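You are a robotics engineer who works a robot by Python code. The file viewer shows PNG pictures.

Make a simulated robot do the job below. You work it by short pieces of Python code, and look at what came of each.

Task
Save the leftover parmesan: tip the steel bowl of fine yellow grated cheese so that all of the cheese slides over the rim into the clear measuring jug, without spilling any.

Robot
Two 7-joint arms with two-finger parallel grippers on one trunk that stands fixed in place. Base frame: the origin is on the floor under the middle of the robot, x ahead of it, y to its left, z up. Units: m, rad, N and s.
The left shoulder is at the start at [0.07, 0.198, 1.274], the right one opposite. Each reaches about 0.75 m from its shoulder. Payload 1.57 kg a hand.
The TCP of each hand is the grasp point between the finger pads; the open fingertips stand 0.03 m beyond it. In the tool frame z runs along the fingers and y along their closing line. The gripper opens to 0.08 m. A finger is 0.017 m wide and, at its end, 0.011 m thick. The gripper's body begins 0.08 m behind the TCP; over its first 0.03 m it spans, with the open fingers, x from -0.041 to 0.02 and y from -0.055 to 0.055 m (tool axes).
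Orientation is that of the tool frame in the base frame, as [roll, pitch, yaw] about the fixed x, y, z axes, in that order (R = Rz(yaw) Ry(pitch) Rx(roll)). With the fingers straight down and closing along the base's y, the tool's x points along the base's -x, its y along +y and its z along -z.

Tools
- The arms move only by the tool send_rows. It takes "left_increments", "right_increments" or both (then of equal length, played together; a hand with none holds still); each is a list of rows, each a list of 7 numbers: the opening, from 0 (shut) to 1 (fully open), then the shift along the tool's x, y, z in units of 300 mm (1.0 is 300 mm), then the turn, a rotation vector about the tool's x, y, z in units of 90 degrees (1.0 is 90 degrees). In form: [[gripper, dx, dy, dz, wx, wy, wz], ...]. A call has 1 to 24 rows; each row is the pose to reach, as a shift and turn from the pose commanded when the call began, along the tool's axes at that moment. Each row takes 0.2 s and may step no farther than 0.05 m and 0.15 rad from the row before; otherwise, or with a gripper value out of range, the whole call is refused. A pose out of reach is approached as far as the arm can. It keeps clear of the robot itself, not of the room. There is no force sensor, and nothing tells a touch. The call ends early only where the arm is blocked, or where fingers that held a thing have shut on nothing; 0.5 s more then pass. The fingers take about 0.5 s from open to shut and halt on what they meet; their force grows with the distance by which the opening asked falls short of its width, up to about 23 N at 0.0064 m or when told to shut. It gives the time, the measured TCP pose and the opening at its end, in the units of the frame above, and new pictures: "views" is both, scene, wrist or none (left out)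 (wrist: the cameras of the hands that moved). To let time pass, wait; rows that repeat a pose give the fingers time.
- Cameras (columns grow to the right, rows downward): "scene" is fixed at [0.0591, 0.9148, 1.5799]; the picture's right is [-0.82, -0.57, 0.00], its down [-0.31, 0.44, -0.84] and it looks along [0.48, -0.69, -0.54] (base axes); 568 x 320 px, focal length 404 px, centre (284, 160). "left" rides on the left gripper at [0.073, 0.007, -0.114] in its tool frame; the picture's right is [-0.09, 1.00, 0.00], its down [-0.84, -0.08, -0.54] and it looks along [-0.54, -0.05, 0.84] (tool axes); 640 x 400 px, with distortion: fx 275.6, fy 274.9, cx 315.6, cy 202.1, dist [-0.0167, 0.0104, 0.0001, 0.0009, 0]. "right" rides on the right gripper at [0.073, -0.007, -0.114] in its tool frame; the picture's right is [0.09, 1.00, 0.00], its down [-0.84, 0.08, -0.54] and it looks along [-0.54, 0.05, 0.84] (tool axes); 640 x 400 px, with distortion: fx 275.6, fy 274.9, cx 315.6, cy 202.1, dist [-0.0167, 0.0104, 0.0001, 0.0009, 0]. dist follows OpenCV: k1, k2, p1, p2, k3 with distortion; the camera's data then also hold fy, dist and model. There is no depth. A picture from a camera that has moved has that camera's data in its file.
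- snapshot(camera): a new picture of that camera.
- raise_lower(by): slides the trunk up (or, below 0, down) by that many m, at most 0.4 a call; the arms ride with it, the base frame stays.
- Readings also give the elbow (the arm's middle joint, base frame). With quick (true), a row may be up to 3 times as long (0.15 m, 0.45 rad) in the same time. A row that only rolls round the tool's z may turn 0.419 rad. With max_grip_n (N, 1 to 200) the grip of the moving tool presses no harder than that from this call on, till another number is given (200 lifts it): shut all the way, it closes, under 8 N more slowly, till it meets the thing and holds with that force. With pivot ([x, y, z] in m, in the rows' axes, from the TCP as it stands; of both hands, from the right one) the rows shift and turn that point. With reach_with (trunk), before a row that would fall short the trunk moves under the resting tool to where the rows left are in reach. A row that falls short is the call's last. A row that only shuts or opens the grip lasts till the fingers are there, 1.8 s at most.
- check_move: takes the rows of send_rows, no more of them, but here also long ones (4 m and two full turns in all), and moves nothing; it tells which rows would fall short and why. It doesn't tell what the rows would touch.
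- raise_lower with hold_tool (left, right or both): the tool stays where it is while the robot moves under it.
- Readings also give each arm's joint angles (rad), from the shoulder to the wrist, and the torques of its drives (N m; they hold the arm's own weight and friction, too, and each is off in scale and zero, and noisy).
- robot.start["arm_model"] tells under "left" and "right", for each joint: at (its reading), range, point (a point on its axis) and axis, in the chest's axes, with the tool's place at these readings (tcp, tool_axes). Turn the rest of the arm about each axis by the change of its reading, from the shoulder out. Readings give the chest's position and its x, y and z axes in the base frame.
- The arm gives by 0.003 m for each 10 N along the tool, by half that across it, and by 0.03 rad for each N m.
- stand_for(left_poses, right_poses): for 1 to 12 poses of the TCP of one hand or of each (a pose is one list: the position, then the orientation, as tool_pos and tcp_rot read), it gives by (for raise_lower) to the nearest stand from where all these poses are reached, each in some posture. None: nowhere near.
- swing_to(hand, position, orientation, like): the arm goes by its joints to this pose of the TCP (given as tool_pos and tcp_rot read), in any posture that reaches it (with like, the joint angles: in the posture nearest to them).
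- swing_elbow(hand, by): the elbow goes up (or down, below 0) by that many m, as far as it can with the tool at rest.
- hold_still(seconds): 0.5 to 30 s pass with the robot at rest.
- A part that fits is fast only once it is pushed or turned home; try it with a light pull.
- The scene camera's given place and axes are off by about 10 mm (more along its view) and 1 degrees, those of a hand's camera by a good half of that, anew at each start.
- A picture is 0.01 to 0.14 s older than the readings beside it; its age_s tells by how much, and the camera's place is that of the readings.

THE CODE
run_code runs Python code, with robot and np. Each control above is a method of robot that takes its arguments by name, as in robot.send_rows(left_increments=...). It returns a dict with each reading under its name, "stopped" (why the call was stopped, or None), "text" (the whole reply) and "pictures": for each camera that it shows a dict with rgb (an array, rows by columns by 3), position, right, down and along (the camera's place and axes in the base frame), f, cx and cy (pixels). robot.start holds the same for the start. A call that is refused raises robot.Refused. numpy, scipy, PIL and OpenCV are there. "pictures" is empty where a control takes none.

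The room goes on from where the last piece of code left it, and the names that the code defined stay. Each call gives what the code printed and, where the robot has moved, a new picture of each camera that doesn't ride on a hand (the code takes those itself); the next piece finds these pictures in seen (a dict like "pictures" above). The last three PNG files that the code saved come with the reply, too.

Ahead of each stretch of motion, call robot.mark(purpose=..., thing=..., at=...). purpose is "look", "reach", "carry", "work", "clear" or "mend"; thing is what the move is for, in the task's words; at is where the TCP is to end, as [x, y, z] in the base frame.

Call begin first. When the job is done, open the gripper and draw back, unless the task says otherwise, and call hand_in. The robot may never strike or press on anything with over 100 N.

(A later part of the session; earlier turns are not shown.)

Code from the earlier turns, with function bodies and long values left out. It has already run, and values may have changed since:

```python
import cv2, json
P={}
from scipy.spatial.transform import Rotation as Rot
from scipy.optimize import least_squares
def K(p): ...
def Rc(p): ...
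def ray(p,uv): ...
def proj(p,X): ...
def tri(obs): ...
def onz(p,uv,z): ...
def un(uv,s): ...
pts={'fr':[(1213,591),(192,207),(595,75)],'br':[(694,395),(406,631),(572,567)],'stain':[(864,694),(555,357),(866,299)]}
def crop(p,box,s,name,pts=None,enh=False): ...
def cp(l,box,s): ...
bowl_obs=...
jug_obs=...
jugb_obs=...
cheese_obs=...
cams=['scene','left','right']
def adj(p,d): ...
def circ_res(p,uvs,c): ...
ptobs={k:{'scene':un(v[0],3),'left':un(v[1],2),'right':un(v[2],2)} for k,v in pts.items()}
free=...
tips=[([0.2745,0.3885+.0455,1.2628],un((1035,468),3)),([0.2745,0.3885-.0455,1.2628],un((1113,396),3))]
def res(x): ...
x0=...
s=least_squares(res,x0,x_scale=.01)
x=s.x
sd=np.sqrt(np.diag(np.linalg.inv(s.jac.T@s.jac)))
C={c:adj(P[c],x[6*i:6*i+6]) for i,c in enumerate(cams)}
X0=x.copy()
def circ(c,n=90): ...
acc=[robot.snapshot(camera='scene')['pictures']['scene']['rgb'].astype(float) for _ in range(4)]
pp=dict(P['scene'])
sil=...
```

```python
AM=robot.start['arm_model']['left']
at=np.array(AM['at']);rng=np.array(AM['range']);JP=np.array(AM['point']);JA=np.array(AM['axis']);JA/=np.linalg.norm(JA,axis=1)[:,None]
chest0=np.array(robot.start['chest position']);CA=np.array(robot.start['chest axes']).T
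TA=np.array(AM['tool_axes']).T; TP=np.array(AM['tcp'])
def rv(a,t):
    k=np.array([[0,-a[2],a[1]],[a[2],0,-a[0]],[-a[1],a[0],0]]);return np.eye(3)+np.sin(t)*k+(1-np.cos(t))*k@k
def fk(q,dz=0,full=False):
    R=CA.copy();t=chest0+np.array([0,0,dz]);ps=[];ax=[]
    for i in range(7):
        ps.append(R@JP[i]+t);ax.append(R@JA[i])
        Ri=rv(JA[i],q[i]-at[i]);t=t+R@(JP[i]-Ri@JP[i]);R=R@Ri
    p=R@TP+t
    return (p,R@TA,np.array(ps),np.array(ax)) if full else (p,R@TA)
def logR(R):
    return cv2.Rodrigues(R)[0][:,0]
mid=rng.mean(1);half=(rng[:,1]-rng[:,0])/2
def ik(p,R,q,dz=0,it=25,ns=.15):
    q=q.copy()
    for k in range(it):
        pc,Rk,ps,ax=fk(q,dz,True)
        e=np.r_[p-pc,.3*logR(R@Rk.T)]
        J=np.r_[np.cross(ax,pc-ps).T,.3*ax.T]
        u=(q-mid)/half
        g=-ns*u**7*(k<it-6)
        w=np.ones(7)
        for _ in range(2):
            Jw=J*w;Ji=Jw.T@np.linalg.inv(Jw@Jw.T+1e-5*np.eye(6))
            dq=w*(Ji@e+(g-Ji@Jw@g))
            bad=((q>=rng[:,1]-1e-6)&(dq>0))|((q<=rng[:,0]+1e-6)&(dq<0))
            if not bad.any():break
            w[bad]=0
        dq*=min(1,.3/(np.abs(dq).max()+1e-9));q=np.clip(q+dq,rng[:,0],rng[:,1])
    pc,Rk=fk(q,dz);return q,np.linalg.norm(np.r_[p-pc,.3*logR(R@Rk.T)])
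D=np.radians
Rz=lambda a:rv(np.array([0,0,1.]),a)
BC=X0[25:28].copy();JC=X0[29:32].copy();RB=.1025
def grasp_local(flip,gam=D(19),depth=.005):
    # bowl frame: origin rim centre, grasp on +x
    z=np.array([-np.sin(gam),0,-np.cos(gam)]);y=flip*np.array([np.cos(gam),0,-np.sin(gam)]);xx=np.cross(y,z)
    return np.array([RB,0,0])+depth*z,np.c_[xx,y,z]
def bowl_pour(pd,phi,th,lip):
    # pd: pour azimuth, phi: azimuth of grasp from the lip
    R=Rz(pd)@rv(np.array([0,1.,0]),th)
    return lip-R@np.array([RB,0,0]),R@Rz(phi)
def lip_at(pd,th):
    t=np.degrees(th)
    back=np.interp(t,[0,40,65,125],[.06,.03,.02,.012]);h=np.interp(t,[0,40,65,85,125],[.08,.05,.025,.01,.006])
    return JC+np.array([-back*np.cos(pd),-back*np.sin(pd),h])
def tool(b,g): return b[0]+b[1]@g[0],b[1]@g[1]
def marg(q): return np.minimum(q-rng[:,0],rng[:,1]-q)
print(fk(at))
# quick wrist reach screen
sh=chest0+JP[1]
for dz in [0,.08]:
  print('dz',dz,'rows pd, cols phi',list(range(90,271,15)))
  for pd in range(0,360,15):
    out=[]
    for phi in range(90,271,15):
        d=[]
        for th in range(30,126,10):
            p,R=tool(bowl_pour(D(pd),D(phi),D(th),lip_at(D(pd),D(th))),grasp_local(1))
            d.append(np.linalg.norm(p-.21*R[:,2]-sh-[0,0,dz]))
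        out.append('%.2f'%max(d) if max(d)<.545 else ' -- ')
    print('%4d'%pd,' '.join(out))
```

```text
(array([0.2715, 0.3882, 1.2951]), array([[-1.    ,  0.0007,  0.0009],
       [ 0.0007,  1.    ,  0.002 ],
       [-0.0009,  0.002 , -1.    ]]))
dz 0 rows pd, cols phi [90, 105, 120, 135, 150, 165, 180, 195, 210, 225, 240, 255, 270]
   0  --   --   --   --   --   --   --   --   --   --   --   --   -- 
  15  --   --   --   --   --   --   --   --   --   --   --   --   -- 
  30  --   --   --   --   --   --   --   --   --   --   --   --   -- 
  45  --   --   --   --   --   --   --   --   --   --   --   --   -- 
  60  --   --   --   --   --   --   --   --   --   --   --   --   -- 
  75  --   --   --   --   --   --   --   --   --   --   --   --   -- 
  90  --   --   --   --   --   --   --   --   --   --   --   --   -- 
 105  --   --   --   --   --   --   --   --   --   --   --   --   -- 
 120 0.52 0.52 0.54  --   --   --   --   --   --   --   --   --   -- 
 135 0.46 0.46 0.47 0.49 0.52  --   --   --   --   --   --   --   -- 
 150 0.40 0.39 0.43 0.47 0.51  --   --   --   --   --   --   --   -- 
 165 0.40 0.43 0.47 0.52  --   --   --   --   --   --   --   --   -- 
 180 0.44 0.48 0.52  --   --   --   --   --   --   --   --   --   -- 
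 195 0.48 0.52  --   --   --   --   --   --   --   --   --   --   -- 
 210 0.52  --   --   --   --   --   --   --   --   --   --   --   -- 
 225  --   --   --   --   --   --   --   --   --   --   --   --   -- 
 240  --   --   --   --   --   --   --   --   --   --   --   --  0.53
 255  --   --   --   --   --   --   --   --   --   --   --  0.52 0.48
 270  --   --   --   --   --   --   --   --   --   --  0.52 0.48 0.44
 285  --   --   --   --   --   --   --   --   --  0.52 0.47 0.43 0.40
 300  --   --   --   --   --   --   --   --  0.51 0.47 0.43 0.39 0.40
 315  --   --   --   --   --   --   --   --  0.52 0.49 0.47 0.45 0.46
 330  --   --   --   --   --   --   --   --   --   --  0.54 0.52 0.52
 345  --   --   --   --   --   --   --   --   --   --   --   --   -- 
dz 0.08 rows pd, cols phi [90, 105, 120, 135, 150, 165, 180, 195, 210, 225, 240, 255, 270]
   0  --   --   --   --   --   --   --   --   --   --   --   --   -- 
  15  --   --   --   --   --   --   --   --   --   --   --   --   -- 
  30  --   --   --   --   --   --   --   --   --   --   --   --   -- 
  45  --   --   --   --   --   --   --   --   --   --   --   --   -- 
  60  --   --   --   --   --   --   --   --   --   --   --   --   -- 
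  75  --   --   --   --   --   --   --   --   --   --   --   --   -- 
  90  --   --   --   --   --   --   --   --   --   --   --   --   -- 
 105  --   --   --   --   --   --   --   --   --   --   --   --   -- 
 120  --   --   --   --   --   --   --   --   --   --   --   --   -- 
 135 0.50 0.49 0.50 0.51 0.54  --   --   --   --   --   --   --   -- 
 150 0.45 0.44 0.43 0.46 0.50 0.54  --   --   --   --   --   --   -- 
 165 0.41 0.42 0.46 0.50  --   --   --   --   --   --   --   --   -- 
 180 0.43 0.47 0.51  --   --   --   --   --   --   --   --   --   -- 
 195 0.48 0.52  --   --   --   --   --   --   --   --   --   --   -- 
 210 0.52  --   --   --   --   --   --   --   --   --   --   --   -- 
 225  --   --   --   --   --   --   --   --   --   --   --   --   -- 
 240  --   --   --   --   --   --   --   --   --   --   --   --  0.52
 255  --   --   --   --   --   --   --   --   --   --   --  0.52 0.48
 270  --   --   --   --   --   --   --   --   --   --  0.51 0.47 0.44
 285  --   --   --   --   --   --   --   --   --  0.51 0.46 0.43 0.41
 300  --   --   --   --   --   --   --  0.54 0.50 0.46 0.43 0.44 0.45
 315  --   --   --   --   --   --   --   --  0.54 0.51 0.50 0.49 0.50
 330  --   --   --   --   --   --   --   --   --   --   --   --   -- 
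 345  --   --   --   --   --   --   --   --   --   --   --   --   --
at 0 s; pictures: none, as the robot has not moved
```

```python
import time
def interp(A,B,n=None):
    w=logR(B[1]@A[1].T);n=n or max(1,int(np.ceil(max(np.linalg.norm(B[0]-A[0])/.06,np.linalg.norm(w)/.25))))
    return [(A[0]+(B[0]-A[0])*k/n,cv2.Rodrigues(w*k/n)[0]@A[1]) for k in range(1,n+1)]
S0=(np.array(robot.start['left_tool_pos']),Rot.from_euler('xyz',robot.start['left_tcp_rot']).as_matrix())
def follow(path,q,dz=0):
    Q=[];E=[]
    for p,R in path:
        q,e=ik(p,R,q,dz,it=16);Q.append(q);E.append(e)
    return np.array(Q),np.array(E)
t0=time.time()
G={}
for flip in [1,-1]:
    for al in range(90,331,20):
        g=grasp_local(flip);T=tool((BC,Rz(D(al))),g);pre=(T[0]-.09*T[1][:,2],T[1])
        Q,E=follow(interp(S0,pre)+interp(pre,T)+interp(T,(T[0]+[0,0,.1],T[1])),at)
        G[flip,al]=Q[-1]
        print(flip,al,'turn %.0f'%np.degrees(np.linalg.norm(logR(T[1]@S0[1].T))),'err %.3f %.3f'%(E.max(),E[-3:].max()),np.round(Q[-3],2),np.round(Q[-1],2))
print(time.time()-t0)
rs=np.random.RandomState(0)
for flip in [1,-1]:
    for pd,phi in [(135,105),(135,135),(150,105),(150,135),(150,150),(165,120),(270,255),(285,240),(300,210),(300,225),(300,255),(315,225)]:
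        g=grasp_local(flip)
        path=[tool(bowl_pour(D(pd),D(phi),D(th),lip_at(D(pd),D(th))),g) for th in range(15,126,10)]
        al=min(range(90,331,20),key=lambda a:abs(a-(pd+phi)%360))
        Q,E=follow(path[:1]*2+path,G[flip,al]);Q=Q[2:];E=E[2:]
        print(flip,pd,phi,'err %.3f'%E.max(),'marg',np.round(marg(Q).min(0),2),np.round(Q[0],1),np.round(Q[-1],1))
```

```text
1 90 turn 19 err 0.032 0.032 [-1.15  2.57  0.62  1.42  2.48 -0.81  0.28] [-1.15  2.53  0.89  1.25  2.37 -1.17  0.35]
1 110 turn 28 err 0.000 0.000 [-1.15  2.49  0.64  1.6   2.24 -0.67  0.81] [-0.96  2.36  0.77  1.69  2.19 -0.94  0.9 ]
1 130 turn 44 err 0.000 0.000 [-1.04  2.41  0.52  1.95  1.72 -0.5   1.66] [-0.8   2.29  0.64  2.02  1.92 -0.79  1.55]
1 150 turn 63 err 0.000 0.000 [-1.05  2.39  0.51  2.12  1.19 -0.56  2.51] [-0.76  2.31  0.61  2.22  1.61 -0.78  2.25]
1 170 turn 82 err 0.009 0.009 [-1.15  2.44  0.66  2.16  1.09 -0.78  3.  ] [-0.89  2.37  0.77  2.28  1.41 -0.94  2.86]
1 190 turn 101 err 0.170 0.170 [-1.15  2.57  0.79  1.95  1.52 -0.89  3.  ] [-1.15  2.31  1.4   2.1   1.34 -1.42  3.  ]
1 210 turn 121 err 0.215 0.215 [-1.15  2.57  1.15  1.66  1.61 -1.16  3.  ] [-1.13  2.57  1.09  1.8   1.77 -1.21  3.  ]
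1 230 turn 141 err 0.269 0.269 [-1.15  2.57  1.18  1.48  1.77 -1.19  3.  ] [-1.11  2.57  1.06  1.58  2.04 -1.23  3.  ]
1 250 turn 160 err 0.299 0.299 [-1.15  2.57  1.05  1.34  2.06 -1.07  3.  ] [-1.07  2.57  0.91  1.44  2.31 -1.14  3.  ]
1 270 turn 180 err 0.173 0.173 [-1.15  2.57  0.94  1.98  1.56 -1.11 -1.83] [-1.15  2.57  1.16  1.91  1.66 -1.35 -1.9 ]
1 290 turn 160 err 0.195 0.194 [-1.15  2.57  0.95  1.88  1.68 -1.11 -1.61] [-1.15  2.57  1.15  1.81  1.75 -1.35 -1.66]
1 310 turn 140 err 0.210 0.206 [-1.15  2.57  0.94  1.78  1.8  -1.11 -1.39] [-1.15  2.57  1.14  1.7   1.84 -1.34 -1.43]
1 330 turn 121 err 0.211 0.208 [-1.15  2.57  0.92  1.68  1.91 -1.1  -1.17] [-1.15  2.57  1.12  1.59  1.94 -1.33 -1.2 ]
-1 90 turn 180 err 0.032 0.032 [-1.15  2.57  0.63  1.42  2.48 -0.81 -2.86] [-1.15  2.53  0.89  1.25  2.37 -1.17 -2.79]
-1 110 turn 160 err 0.000 0.000 [-1.15  2.49  0.64  1.6   2.24 -0.67 -2.33] [-0.97  2.35  0.79  1.69  2.17 -0.95 -2.23]
-1 130 turn 140 err 0.000 0.000 [-1.04  2.41  0.52  1.95  1.72 -0.5  -1.48] [-0.81  2.29  0.65  2.02  1.91 -0.79 -1.59]
-1 150 turn 121 err 0.000 0.000 [-1.02  2.42  0.47  2.12  1.2  -0.53 -0.61] [-0.76  2.31  0.61  2.22  1.61 -0.77 -0.89]
-1 170 turn 101 err 0.002 0.000 [-1.1   2.52  0.57  2.17  1.04 -0.72 -0.02] [-0.84  2.4   0.73  2.28  1.43 -0.9  -0.28]
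-1 190 turn 82 err 0.022 0.022 [-1.15  2.57  0.71  2.19  1.09 -0.9   0.34] [-0.99  2.55  0.91  2.2   1.43 -1.09  0.18]
-1 210 turn 63 err 0.064 0.064 [-1.15  2.57  0.8   2.18  1.2  -1.    0.62] [-1.15  2.57  1.1   2.13  1.43 -1.29  0.49]
-1 230 turn 44 err 0.105 0.105 [-1.15  2.57  0.87  2.14  1.32 -1.06  0.86] [-1.15  2.57  1.14  2.08  1.5  -1.32  0.76]
-1 250 turn 28 err 0.142 0.142 [-1.15  2.57  0.91  2.07  1.44 -1.09  1.09] [-1.15  2.57  1.15  2.01  1.57 -1.34  1.01]
-1 270 turn 19 err 0.173 0.173 [-1.15  2.57  0.94  1.98  1.56 -1.11  1.31] [-1.15  2.57  1.16  1.91  1.66 -1.35  1.25]
-1 290 turn 28 err 0.195 0.194 [-1.15  2.57  0.95  1.88  1.68 -1.11  1.53] [-1.15  2.57  1.15  1.81  1.75 -1.35  1.48]
-1 310 turn 44 err 0.210 0.206 [-1.15  2.57  0.94  1.78  1.8  -1.11  1.75] [-1.15  2.57  1.14  1.7   1.84 -1.34  1.71]
-1 330 turn 63 err 0.211 0.208 [-1.15  2.57  0.92  1.68  1.91 -1.1   1.97] [-1.15  2.57  1.12  1.59  1.94 -1.33  1.95]
1.048553705215454
1 135 105 err 0.010 marg [0.29 0.   0.59 0.41 0.15 0.6  0.  ] [-0.2  2.6 -0.   1.9  2.2 -0.7  3. ] [ 2.7  2.5 -2.   1.4  2.7 -1.4  2.1]
1 135 135 err 0.039 marg [0.37 0.32 0.98 0.61 1.05 0.   0.  ] [-0.8  2.2  0.8  1.6  1.8 -1.3 -2.6] [ 0.4  0.5  1.6  1.5  1.8 -2.  -3. ]
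1 150 105 err 0.039 marg [0.46 0.   0.51 0.32 0.   0.94 0.  ] [-0.5  2.6  0.1  1.5  2.4 -0.8  3. ] [ 2.5  2.6 -2.1  1.6  2.9 -1.1  1.9]
1 150 135 err 0.102 marg [0.12 0.11 0.78 0.46 0.98 0.   0.  ] [-1.   2.5  0.9  1.1  1.9 -1.4 -2.6] [ 0.9  0.3  1.8  1.8  1.4 -2.  -3. ]
1 150 150 err 0.018 marg [0.   0.   1.09 0.66 0.9  0.32 0.02] [-1.2  2.6  0.9  0.8  1.9 -1.5 -2.5] [ 0.2  0.5  1.5  1.6  1.9 -1.7 -3. ]
1 165 120 err 0.125 marg [0.02 0.06 1.52 0.12 1.02 0.66 0.  ] [-1.1  2.5  0.9  0.9  1.8 -1.3 -2.7] [-1.1  0.5  0.7  2.1  0.7  0.7 -2.2]
1 270 255 err 0.000 marg [0.58 0.83 1.68 0.34 1.12 0.43 1.55] [-0.6  1.7  0.6  0.7  1.7 -1.4  0.5] [-0.6  0.5  0.3  1.9 -1.6 -1.3  1.5]
1 285 240 err 0.000 marg [0.55 0.97 1.57 0.37 1.42 0.03 1.86] [-0.5  1.5  0.9  0.9  1.3 -1.6  0.6] [-0.1  0.6 -0.1  1.8 -1.4 -1.7  0.8]
1 300 210 err 0.397 marg [0.   0.   1.39 0.   0.   0.14 2.78] [-0.9  1.9  0.7  0.3  1.9 -1.5  0. ] [-1.2  2.6 -1.2  0.   2.9 -1.9  0.2]
1 300 225 err 0.123 marg [0.   0.   0.99 0.49 1.62 0.   1.18] [-0.5  1.4  1.1  1.1  1.2 -1.8  0.6] [-0.9  2.6  0.   1.8  1.1 -2.   1.8]
1 300 255 err 0.130 marg [0.   0.7  1.3  0.34 1.09 0.   1.17] [-0.7  1.1  1.3  1.7  1.  -1.8  1.3] [ 0.1  0.3  0.1  1.5 -1.8 -1.6  1.1]
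1 315 225 err 0.107 marg [0.   0.   1.09 0.63 1.35 0.   1.24] [-0.8  1.1  1.4  1.6  1.1 -1.9  1. ] [-1.2  2.6  0.2  1.4  1.2 -2.   1.6]
-1 135 105 err 0.000 marg [0.61 0.74 1.18 0.35 0.64 0.39 2.24] [-0.5  1.8  0.6  2.   1.5 -1.3  0.2] [-0.   0.4  1.4  1.5  2.2 -1.6 -0.8]
-1 135 135 err 0.000 marg [0.39 0.31 1.2  0.61 0.63 0.28 2.46] [-0.8  2.3  0.7  1.6  1.8 -1.3  0.5] [-0.1  0.7  1.4  1.2  2.2 -1.7 -0.2]
-1 150 105 err 0.000 marg [0.47 0.45 1.18 0.25 0.78 0.66 2.21] [-0.7  2.1  0.6  1.7  1.6 -1.2  0.3] [-0.   0.1  1.4  1.9  2.1 -1.3 -0.8]
-1 150 135 err 0.000 marg [0.14 0.1  1.13 0.46 0.81 0.55 2.32] [-1.   2.5  0.8  1.1  1.9 -1.4  0.6] [-0.1  0.4  1.4  1.7  2.  -1.5 -0.1]
-1 150 150 err 0.018 marg [0.   0.   1.14 0.66 0.79 0.47 2.24] [-1.2  2.6  0.9  0.8  1.9 -1.5  0.7] [-0.1  0.6  1.4  1.6  2.1 -1.5  0.1]
-1 165 120 err 0.000 marg [0.05 0.05 1.29 0.15 0.88 0.67 2.15] [-1.1  2.5  0.8  0.9  1.9 -1.3  0.5] [-0.2 -0.   1.3  2.2  2.  -1.  -0.5]
-1 270 255 err 0.000 marg [0.54 0.83 1.63 0.33 1.12 0.45 0.36] [-0.6  1.7  0.6  0.7  1.7 -1.4 -2.6] [-0.6  0.6  0.2  1.9 -1.5 -1.3 -1.7]
-1 285 240 err 0.000 marg [0.5  1.01 1.54 0.37 1.46 0.02 0.41] [-0.5  1.5  0.9  0.9  1.3 -1.6 -2.6] [-0.1  0.6 -0.1  1.8 -1.4 -1.7 -2.3]
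-1 300 210 err 0.076 marg [0.16 0.   1.83 0.29 0.74 0.   0.  ] [-0.8  1.9  0.7  0.3  1.9 -1.5 -3. ] [-1.   2.6  0.1  1.7  1.1 -2.  -1.7]
-1 300 225 err 0.076 marg [0.   0.   1.26 0.49 1.61 0.   0.44] [-0.6  1.4  1.2  1.1  1.2 -1.8 -2.6] [-0.9  2.6  0.   1.8  1.1 -2.  -1.4]
-1 300 255 err 0.130 marg [0.   0.71 1.3  0.34 1.1  0.   0.84] [-0.7  1.1  1.3  1.7  1.  -1.8 -1.8] [ 0.1  0.3  0.1  1.5 -1.8 -1.6 -2.1]
-1 315 225 err 0.107 marg [0.   0.   1.09 0.63 1.35 0.   0.87] [-0.8  1.1  1.4  1.6  1.1 -1.9 -2.1] [-1.2  2.6  0.2  1.4  1.2 -2.  -1.6]
at 0 s; pictures: none, as the robot has not moved
```

```python
CMD=[S0[0].copy(),S0[1].copy()]
def rows_for(path,grip,base=None):
    p0,R0=base or CMD
    gs=np.broadcast_to(grip,(len(path),))
    return [[float(g)]+list(map(float,R0.T@(p-p0)/.3))+list(map(float,logR(R0.T@R)/(np.pi/2))) for (p,R),g in zip(path,gs)]
g=grasp_local(-1,D(20))
for al,pd,phi in [(155,138,138),(165,138,135),(150,140,145)]:
    T=tool((BC,Rz(D(al))),g);pre=(T[0]-.08*T[1][:,2],T[1])
    b1=(BC+[0,0,.07],Rz(D(al)));b2=bowl_pour(D(pd),D(phi),D(10),lip_at(D(pd),D(10)))
    path=interp(S0,pre,2)+[T,tool(b1,g)]+[tool(b,g) for b in interp(b1,b2,4)]+[tool(bowl_pour(D(pd),D(phi),D(th),lip_at(D(pd),D(th))),g) for th in range(25,136,10)]
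    r=robot.check_move(left_increments=rows_for(path,.5));print(al,pd,phi,r['text'])
    Q,E=follow(path,at);print(np.round(np.c_[Q,E],2))
```

```text
155 138 138 every row is in reach
[[ 0.65  1.59 -0.23  2.5   1.75 -1.7  -0.06  0.  ]
 [ 0.66  1.   -0.81  2.34  0.99 -1.55 -0.93  0.  ]
 [ 0.62  0.89 -0.97  2.12  0.8  -1.38 -0.97  0.  ]
 [ 0.77  0.93 -0.92  2.22  0.98 -1.53 -0.93  0.  ]
 [ 0.8   1.02 -0.89  2.32  0.97 -1.63 -0.39  0.  ]
 [ 0.97  1.03 -0.94  2.22  1.05 -1.76  0.07  0.  ]
 [ 1.22  0.99 -1.07  1.93  1.16 -1.83  0.4   0.  ]
 [ 1.49  0.84 -1.24  1.37  1.21 -1.85  0.56  0.  ]
 [ 1.51  1.11 -1.17  1.61  1.37 -1.69  0.6   0.  ]
 [ 1.5   1.3  -1.12  1.73  1.49 -1.55  0.59  0.  ]
 [ 1.47  1.49 -1.07  1.81  1.63 -1.39  0.54  0.  ]
 [ 1.44  1.67 -1.06  1.86  1.82 -1.21  0.43  0.  ]
 [ 1.46  1.84 -1.13  1.87  2.04 -1.06  0.26  0.  ]
 [ 1.59  1.95 -1.27  1.83  2.26 -0.99  0.06  0.  ]
 [ 1.81  2.04 -1.47  1.76  2.41 -1.02 -0.11  0.  ]
 [ 2.1   2.13 -1.65  1.67  2.48 -1.12 -0.2   0.  ]
 [ 2.37  2.22 -1.78  1.56  2.49 -1.25 -0.26  0.  ]
 [ 2.56  2.3  -1.84  1.42  2.52 -1.38 -0.31  0.  ]
 [ 2.7   2.34 -1.87  1.24  2.58 -1.5  -0.36  0.  ]
 [ 2.83  2.35 -1.9   1.02  2.63 -1.63 -0.41  0.  ]]
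165 138 135 left hand would fall short: row 2 (row 2: joint 2, 4 at its end (1 is at the shoulder); short by 0.148 m and 0.716 rad; another posture of the arm reaches the last pose; with reach_with the robot looks for a place from which the rows are in reach)
[[ 0.26  2.14  0.09  2.51  2.02 -1.24 -0.04  0.  ]
 [-0.7   2.44  0.45  2.4   1.27 -0.69 -0.23  0.  ]
 [-1.06  2.49  0.51  2.18  1.   -0.65 -0.1   0.  ]
 [-0.87  2.41  0.6   2.28  1.3  -0.77 -0.31  0.  ]
 [-0.77  2.31  0.59  2.33  1.35 -0.94  0.06  0.  ]
 [-0.72  2.28  0.62  2.22  1.5  -1.08  0.33  0.  ]
 [-0.74  2.31  0.66  1.95  1.69 -1.21  0.5   0.  ]
 [-0.87  2.4   0.73  1.44  1.85 -1.35  0.56  0.  ]
 [-0.63  2.13  0.67  1.66  1.82 -1.25  0.56  0.  ]
 [-0.45  1.91  0.62  1.78  1.78 -1.23  0.54  0.  ]
 [-0.26  1.65  0.59  1.86  1.7  -1.28  0.49  0.  ]
 [-0.14  1.34  0.67  1.91  1.61 -1.4   0.43  0.  ]
 [-0.14  1.12  0.83  1.93  1.6  -1.46  0.33  0.  ]
 [-0.16  0.97  0.99  1.92  1.67 -1.48  0.23  0.  ]
 [-0.18  0.86  1.11  1.87  1.77 -1.48  0.13  0.  ]
 [-0.17  0.77  1.21  1.78  1.89 -1.5   0.04  0.  ]
 [-0.16  0.71  1.28  1.67  2.   -1.53 -0.05  0.  ]
 [-0.12  0.67  1.34  1.53  2.1  -1.58 -0.13  0.  ]
 [-0.07  0.64  1.39  1.35  2.18 -1.65 -0.2   0.  ]
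 [-0.01  0.64  1.44  1.16  2.25 -1.74 -0.26  0.  ]]
150 140 145 every row is in reach
[[ 0.67  1.63 -0.27  2.49  1.77 -1.65 -0.14  0.  ]
 [ 0.64  1.03 -0.76  2.31  1.04 -1.51 -1.06  0.  ]
 [ 0.6   0.9  -0.93  2.1   0.85 -1.36 -1.11  0.  ]
 [ 0.75  0.94 -0.88  2.19  1.02 -1.5  -1.07  0.  ]
 [ 0.77  1.03 -0.86  2.31  0.98 -1.63 -0.44  0.  ]
 [ 0.97  1.   -0.94  2.2   1.05 -1.78  0.09  0.  ]
 [ 1.26  0.93 -1.1   1.84  1.15 -1.85  0.46  0.  ]
 [ 1.54  0.7  -1.27  1.1   1.19 -1.85  0.59  0.  ]
 [ 1.56  1.   -1.21  1.42  1.36 -1.73  0.67  0.  ]
 [ 1.56  1.19 -1.16  1.57  1.48 -1.61  0.68  0.  ]
 [ 1.53  1.38 -1.11  1.68  1.61 -1.47  0.65  0.  ]
 [ 1.49  1.57 -1.08  1.75  1.78 -1.3   0.57  0.  ]
 [ 1.48  1.75 -1.1   1.78  1.99 -1.13  0.42  0.  ]
 [ 1.56  1.89 -1.21  1.76  2.22 -1.04  0.23  0.  ]
 [ 1.75  1.98 -1.4   1.7   2.4  -1.04  0.04  0.  ]
 [ 2.04  2.07 -1.6   1.62  2.49 -1.13 -0.08  0.  ]
 [ 2.33  2.16 -1.76  1.52  2.5  -1.25 -0.14  0.  ]
 [ 2.55  2.25 -1.83  1.38  2.52 -1.38 -0.19  0.  ]
 [ 2.7   2.29 -1.87  1.2   2.57 -1.51 -0.25  0.  ]
 [ 2.83  2.3  -1.89  0.98  2.62 -1.65 -0.3   0.  ]]
at 0 s; pictures: scene
```

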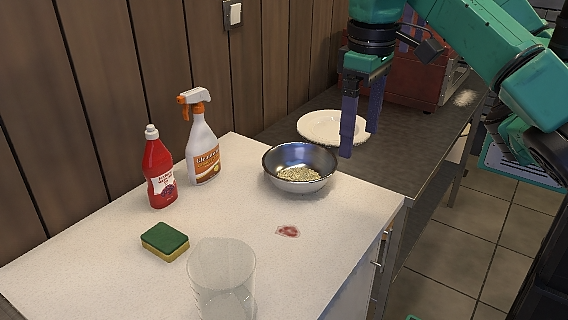

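```python
def ease(n,a=.25):
    t=np.linspace(0,1,1001);v=np.minimum(1,np.minimum(t,1-t)/a);s=np.cumsum(v);s=(s-s[0])/(s[-1]-s[0]);return np.interp(np.arange(1,n+1)/n,t,s)
def slerp(A,B,s): return cv2.Rodrigues(logR(B@A.T)*s)[0]@A
def bez(pts,s):
    pts=[np.array(p,float) for p in pts]
    while len(pts)>1: pts=[a+(b-a)*s for a,b in zip(pts[:-1],pts[1:])]
    return pts[0]
LOG=[]
def meas(r): return np.array(r['left_tool_pos']),Rot.from_euler('xyz',r['left_tcp_rot']).as_matrix()
def go(path,grip,**kw):
    r=robot.send_rows(left_increments=rows_for(path,grip),**kw);LOG.append(r)
    CMD[0],CMD[1]=path[-1][0].copy(),path[-1][1].copy()
    m=meas(r);print(r['text']);print('err',m[0]-CMD[0],np.degrees(logR(m[1]@CMD[1].T)));return r
AL=D(150);T=tool((BC,Rz(AL)),g);pre=(T[0]-.07*T[1][:,2],T[1])
path=[(bez([S0[0],[.38,.37,1.25],pre[0]-.08*T[1][:,2]+[.01,.02,0],pre[0]],s),slerp(S0[1],pre[1],s)) for s in ease(20)]
Q,E=follow(path,at);print(np.round(np.c_[Q,E],2)[::2])
gr=np.linspace(1,.6,20)
r=robot.check_move(left_increments=rows_for(path,gr));print(r['text'])
if 'every row' in r['text']:
    robot.mark(purpose='reach',thing='steel bowl',at=T[0].tolist())
    r=go(path,gr,views='both')
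    P1={c:robot.snapshot(camera=c)['pictures'][c] for c in cams};M1=meas(r)
    crop(P1['left'],(0,0,640,400),2,'a.png');crop(P1['right'],(0,0,640,400),2,'b.png');crop(P1['scene'],(0,0,568,320),2,'c.png')
```

```text
[[ 0.69  2.23 -0.13  2.06  2.34 -1.84  0.3   0.  ]
 [ 0.62  2.23 -0.11  2.07  2.32 -1.77  0.2   0.  ]
 [ 0.53  2.16 -0.04  2.11  2.25 -1.68  0.07  0.  ]
 [ 0.39  2.07  0.04  2.2   2.14 -1.56 -0.06  0.  ]
 [ 0.18  2.01  0.16  2.28  2.   -1.41 -0.19  0.  ]
 [-0.09  2.02  0.3   2.35  1.86 -1.24 -0.31  0.  ]
 [-0.36  2.08  0.41  2.37  1.71 -1.05 -0.44  0.  ]
 [-0.58  2.16  0.47  2.36  1.55 -0.88 -0.56  0.  ]
 [-0.71  2.22  0.47  2.33  1.43 -0.75 -0.69  0.  ]
 [-0.76  2.25  0.46  2.31  1.38 -0.69 -0.76  0.  ]]
every row is in reach
clock: 4.6
left_tool_pos: [0.4469, 0.1677, 1.0322]
left_tcp_rot: [2.796, 0.0, 1.054]
left_gripper_width: 0.0482
left_joint angles: [-0.73, 2.267, 0.433, 2.327, 1.379, -0.672, -0.754]
left_joint torques: [7.29, 2.01, 7.44, -1.45, -0.92, 0.13, 0.01]
left_elbow: [0.1998, 0.38, 1.3831]
right_tool_pos: [0.3299, 0.0303, 1.3463]
right_tcp_rot: [3.141, -0.002, -3.141]
right_gripper_width: 0.08
right_joint angles: [2.246, 0.241, -1.258, 1.6, 2.297, -1.943, 1.611]
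right_joint torques: [7.1, 2.15, 6.04, -3.53, -0.59, 0.06, 0.0]
right_elbow: [0.2581, -0.2326, 1.4435]
left joints allow a turn about the tool's z of: [2.269, -3.84]
trunk travel left (down, up): [-0.848, 0.092]
chest position: [0.0022, 0.0006, 1.2739]
chest axes: [[1.0, 0.0, -0.0022], [0.0, 1.0, -0.0009], [0.0022, 0.0009, 1.0]]
err [-0.0003  0.001  -0.0005] [0.0989 0.1727 0.3898]
at 5 s; pictures: scene, a.png, b.png, c.png
```

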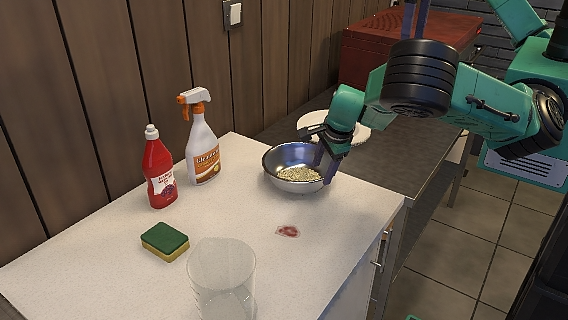

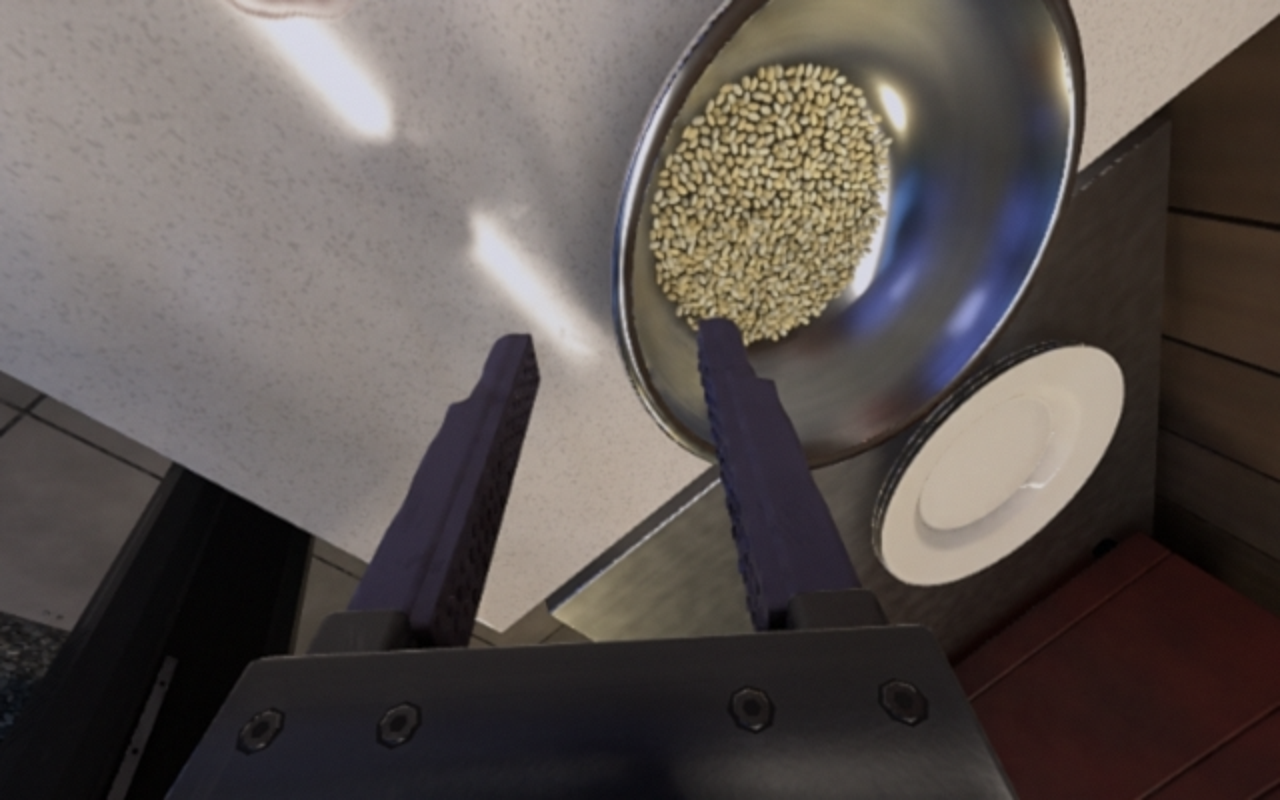

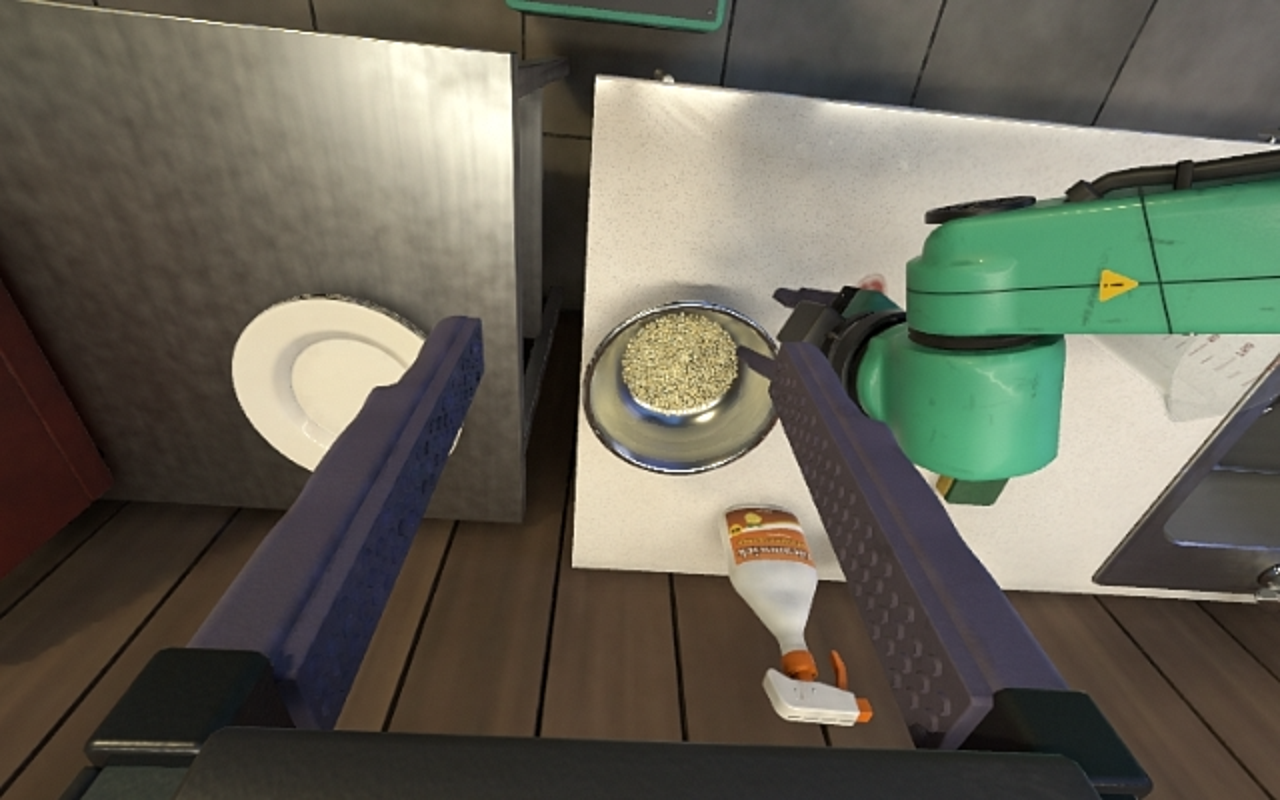

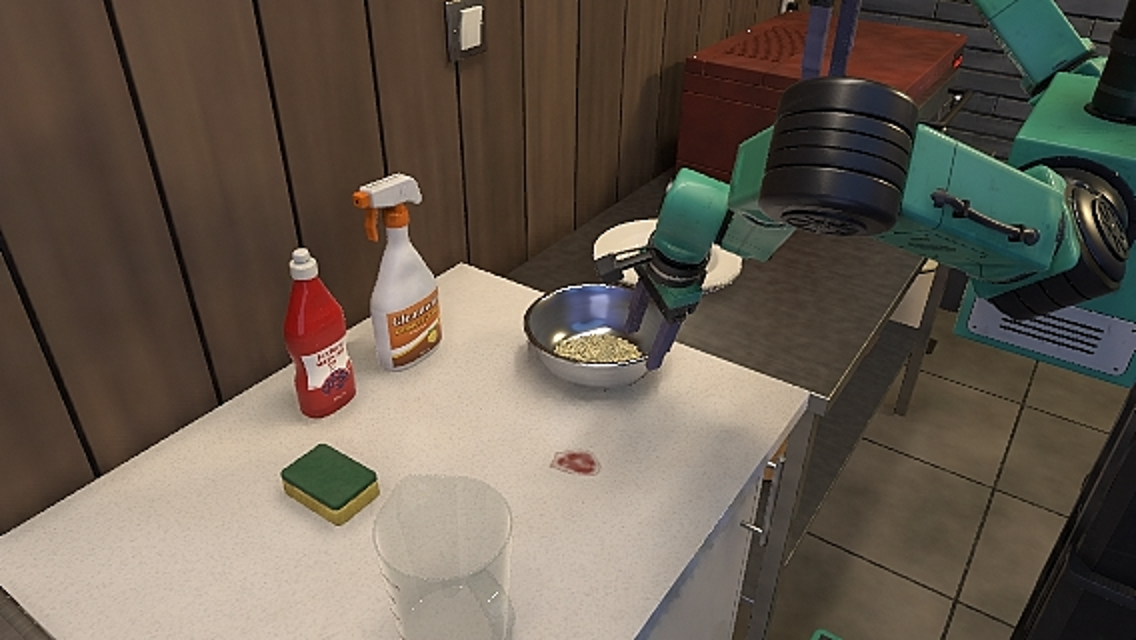

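```python
def adjc(p,c,x):
    i=cams.index(c);d=x[6*i:6*i+6];M=Rc(p).T@Rc(P[c]);return adj(p,np.r_[M@d[:3],M@d[3:]])
def tipbox(M,w):
    return np.array([M[0]+M[1]@np.array([a,s*(w/2+b),.03]) for s in (1,-1) for a in(.0085,-.0085) for b in (0,.008)])
crop(P1['left'],(230,0,560,250),4,'a.png',proj(adjc(P1['left'],'left',X0),np.r_[circ(X0[25:29]),tipbox(M1,.0482)]))
crop(P1['right'],(350,130,430,200),12,'b.png',proj(adjc(P1['right'],'right',X0),tipbox(M1,.0482)))
crop(P1['scene'],(295,135,355,195),14,'c.png',proj(adjc(P1['scene'],'scene',X0),tipbox(M1,.0482)))
```

```text
at 5 s; pictures: a.png, b.png, c.png
```

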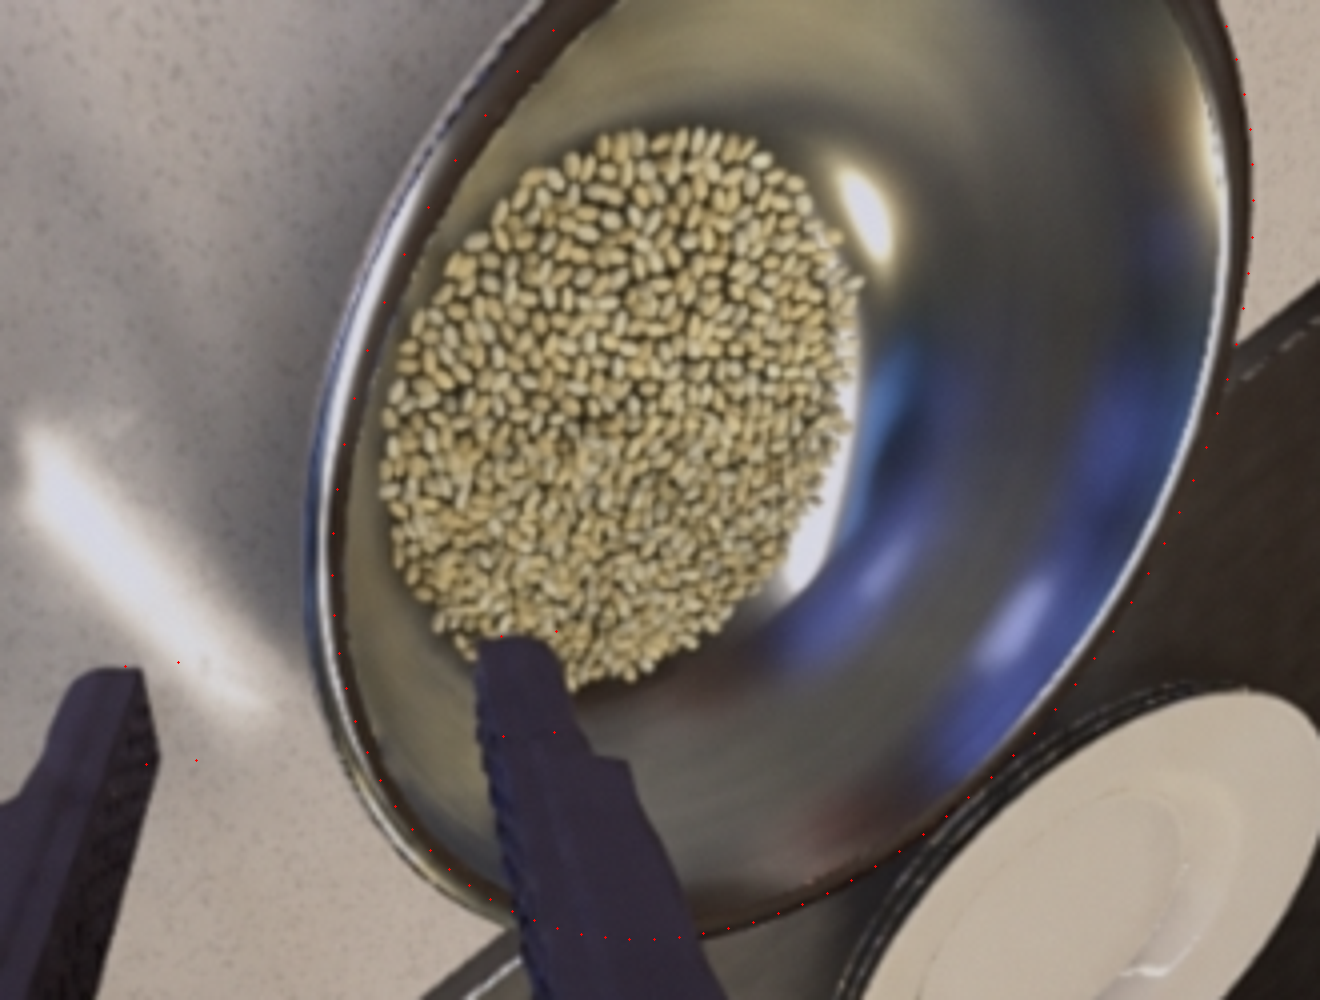

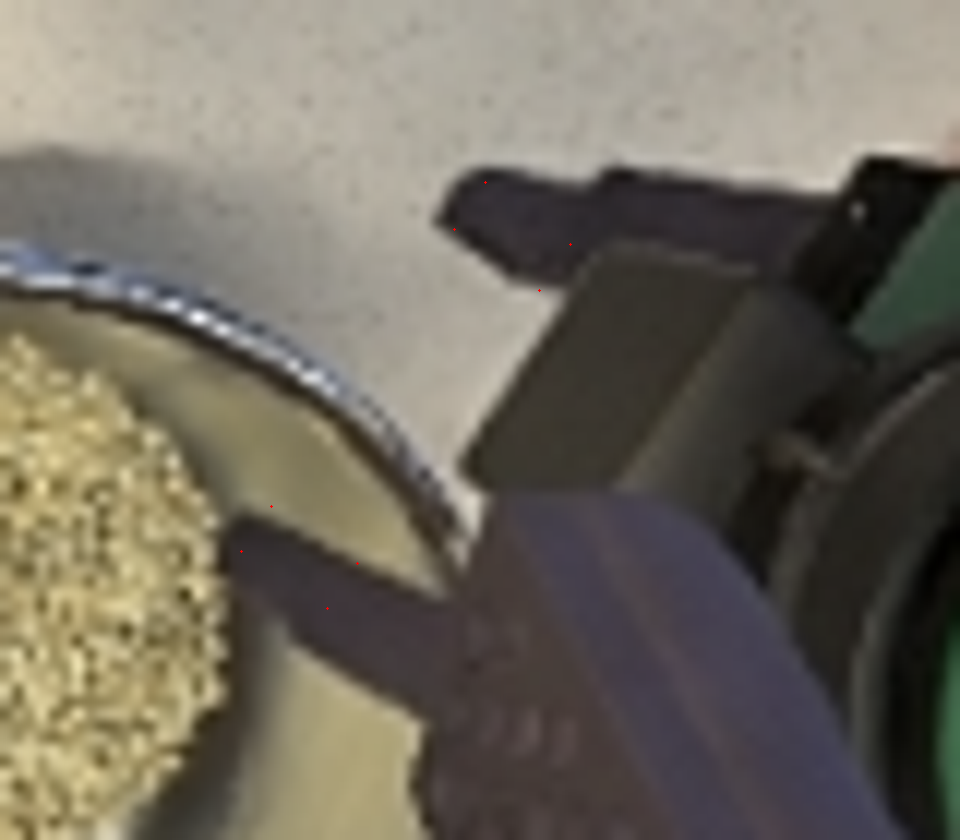

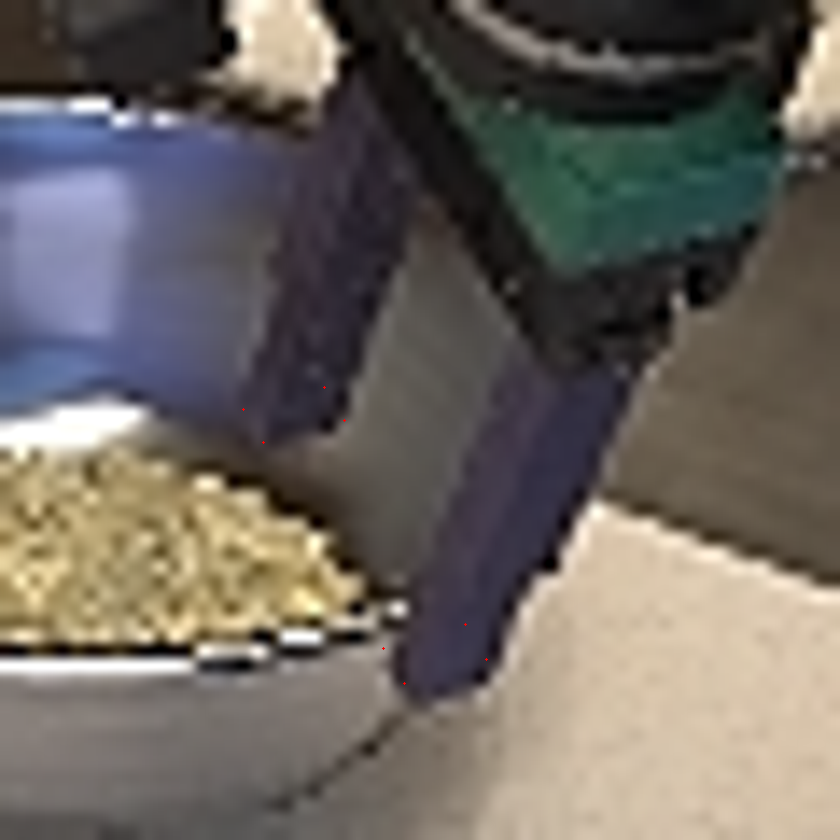

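```python
rim1=cp([(526,0),(450,98),(390,195),(345,300),(315,420),(304,540),(308,660),(340,770),(400,860),(480,915),(740,940),(850,895),(950,825),(1238,340),(1251,230),(1250,130),(1222,10)],(230,0),4)
ch1=cp([(700,128),(790,175),(852,290),(842,430),(790,545),(715,628),(620,680),(440,625),(385,500),(395,375),(450,262),(530,175),(610,135)],(230,0),4)
TL=lambda M,v:M[0]+M[1]@np.array(v)
known=[('left',P1['left'],TL(M1,[.0085,-.0241,.03]),cp([(140,669)],(230,0),4)[0],1.),('left',P1['left'],TL(M1,[-.0085,-.0241,.03]),cp([(161,760)],(230,0),4)[0],1.),('left',P1['left'],TL(M1,[.0085,.0241,.03]),cp([(478,640)],(230,0),4)[0],1.),
('left',P['left'],TL(S0,[.0085,-.04,.03]),un((479,338),2),1.),('left',P['left'],TL(S0,[.0085,.04,.03]),un((754,316),2),1.),
('right',P1['right'],TL(M1,[-.0085,-.0241,.03]),cp([(433,218)],(350,130),12)[0],1.),('right',P1['right'],TL(M1,[-.0085,.0241,.03]),cp([(248,510)],(350,130),12)[0],1.),
('scene',P1['scene'],TL(M1,[0,.0241,.03]),cp([(303,436)],(295,135),14)[0],1.),('scene',P1['scene'],TL(M1,[0,-.033,.03]),cp([(452,694)],(295,135),14)[0],1.)]
SR=(np.array(robot.start['right_tool_pos']),Rot.from_euler('xyz',robot.start['right_tcp_rot']).as_matrix())
known+=[('right',P['right'],TL(SR,[.0085,-.04,.03]),un((481,319),2),1.),('right',P['right'],TL(SR,[.0085,.04,.03]),un((781,342),2),1.)]
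def res2(x):
    r=list(res(x));L=adjc(P1['left'],'left',x)
    r+=list(np.array(circ_res(L,rim1,x[25:29]))/1.)+list(np.array(circ_res(L,ch1,[x[25],x[26],x[34],x[35]]))/2.5)
    r+=list((proj(L,[x[19],x[20],x[18]])[0]-un((500,632),2))/1.)
    for c,p,X,u,sg in known: r+=list((proj(adjc(p,c,x),X)[0]-u)/sg)
    return np.array(r)
s=least_squares(res2,X0,x_scale=.01);x=X1=s.x
sd=np.sqrt(np.diag(np.linalg.inv(s.jac.T@s.jac)))
print(s.cost,len(s.fun));print(x[:18].reshape(3,6));print('z',x[18],sd[18],x[19:25]);print('bowl',x[25:29],sd[25:29]);print('jug',x[29:34],sd[29:34]);print('cheese',x[34:36]);print(s.fun[-24:])
L=adjc(P1['left'],'left',x)
for u in cp([(618,0),(470,170),(380,330),(346,520),(370,720),(850,870),(1100,620),(1210,320),(1205,100)],(230,0),4): print(np.linalg.norm(onz(L,u,x[27])[:2]-x[25:27]))
```

```text
69.40441565065863 220
[[ 0.0075 -0.012   0.0019 -0.0025  0.0164 -0.003 ]
 [-0.0012  0.0052  0.0011 -0.0026 -0.0013  0.0018]
 [ 0.0016 -0.0011 -0.0105  0.0108 -0.0039 -0.0024]]
z 0.9037724493474252 0.0014762479043705055 [ 0.2793 -0.0009  0.8996 -0.0023  0.4595  0.2965]
bowl [0.5512 0.1079 0.9744 0.1043] [0.0006 0.0007 0.0011 0.0004]
jug [0.4259 0.5578 1.0513 0.0596 0.0477] [0.0012 0.001  0.0015 0.0004 0.0011]
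cheese [0.91   0.0645]
[ 0.733  -0.3151  3.2923 -0.8232  3.1187  1.4032  1.8357 -0.3172 -3.7893 -0.1527 -4.2108 -0.4068  0.2057  1.7026  0.2667  0.6225 -0.381  -0.4089
 -0.6881 -1.2689  0.0269 -0.3308 -0.7487 -0.1668]
0.09632146675131377
0.09612594892059076
0.09749241905160204
0.09602841355842098
0.09569128442040634
0.09857004321765997
0.09705519587647353
0.0955493919229795
0.0964017773885137
at 5 s; pictures: none, as the robot has not moved
```

```python
BC=np.array([.5515,.1077,.974]);JC=np.array([.4265,.5583,1.051]);RB=.1005;ZT=.903
g=grasp_local(-1,D(20),.004);T=tool((BC,Rz(AL)),g)
PD,PHI=D(138),D(138)
b1=(BC+[0,0,.07],Rz(AL));b2=bowl_pour(PD,PHI,D(10),lip_at(PD,D(10)))
path=[T,tool(b1,g)]+[tool(b,g) for b in interp(b1,b2,4)]+[tool(bowl_pour(PD,PHI,D(th),lip_at(PD,D(th))),g) for th in range(25,136,10)]
r=robot.check_move(left_increments=rows_for(path,.5));print(r['text'])
if 'every row' in r['text']:
    A=(CMD[0].copy(),CMD[1].copy())
    path=[(A[0]+(T[0]-A[0])*s,T[1]) for s in ease(6,.35)]+[T]
    r=go(path,[.6,.55,.5,.45,.4,.35,0],views='both')
    P2={c:robot.snapshot(camera=c)['pictures'][c] for c in cams};M2=meas(r)
    cc=circ(X1[25:29])
    crop(P2['left'],(0,0,640,400),2,'a.png',proj(adjc(P2['left'],'left',X1),cc));crop(P2['right'],(280,125,430,250),6,'b.png',proj(adjc(P2['right'],'right',X1),cc));crop(P2['scene'],(240,110,370,210),7,'c.png',proj(adjc(P2['scene'],'scene',X1),cc))
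```

```text
every row is in reach
clock: 7.4
left_tool_pos: [0.4658, 0.1595, 0.9698]
left_tcp_rot: [2.798, -0.003, 1.047]
left_gripper_width: 0.009
left_joint angles: [-1.002, 2.372, 0.459, 2.169, 1.141, -0.552, -0.593]
left_joint torques: [7.81, 1.28, 7.24, -0.71, -0.63, 0.18, -0.1]
left_elbow: [0.245, 0.3656, 1.356]
right_tool_pos: [0.3302, 0.0303, 1.3462]
right_tcp_rot: [3.141, -0.002, -3.141]
right_gripper_width: 0.08
right_joint angles: [2.246, 0.241, -1.258, 1.602, 2.297, -1.943, 1.611]
right_joint torques: [7.05, 2.1, 5.87, -3.4, -0.55, 0.01, 0.0]
right_elbow: [0.2581, -0.2326, 1.4435]
left joints allow a turn about the tool's z of: [2.618, -3.665]
trunk travel left (down, up): [-0.848, 0.092]
chest position: [0.0027, 0.0006, 1.2739]
chest axes: [[1.0, 0.0, -0.0026], [0.0, 1.0, -0.0009], [0.0026, 0.0009, 1.0]]
err [ 0.0002  0.0022 -0.0004] [ 0.3057  0.1856 -0.0108]
at 7 s; pictures: scene, a.png, b.png, c.png
```

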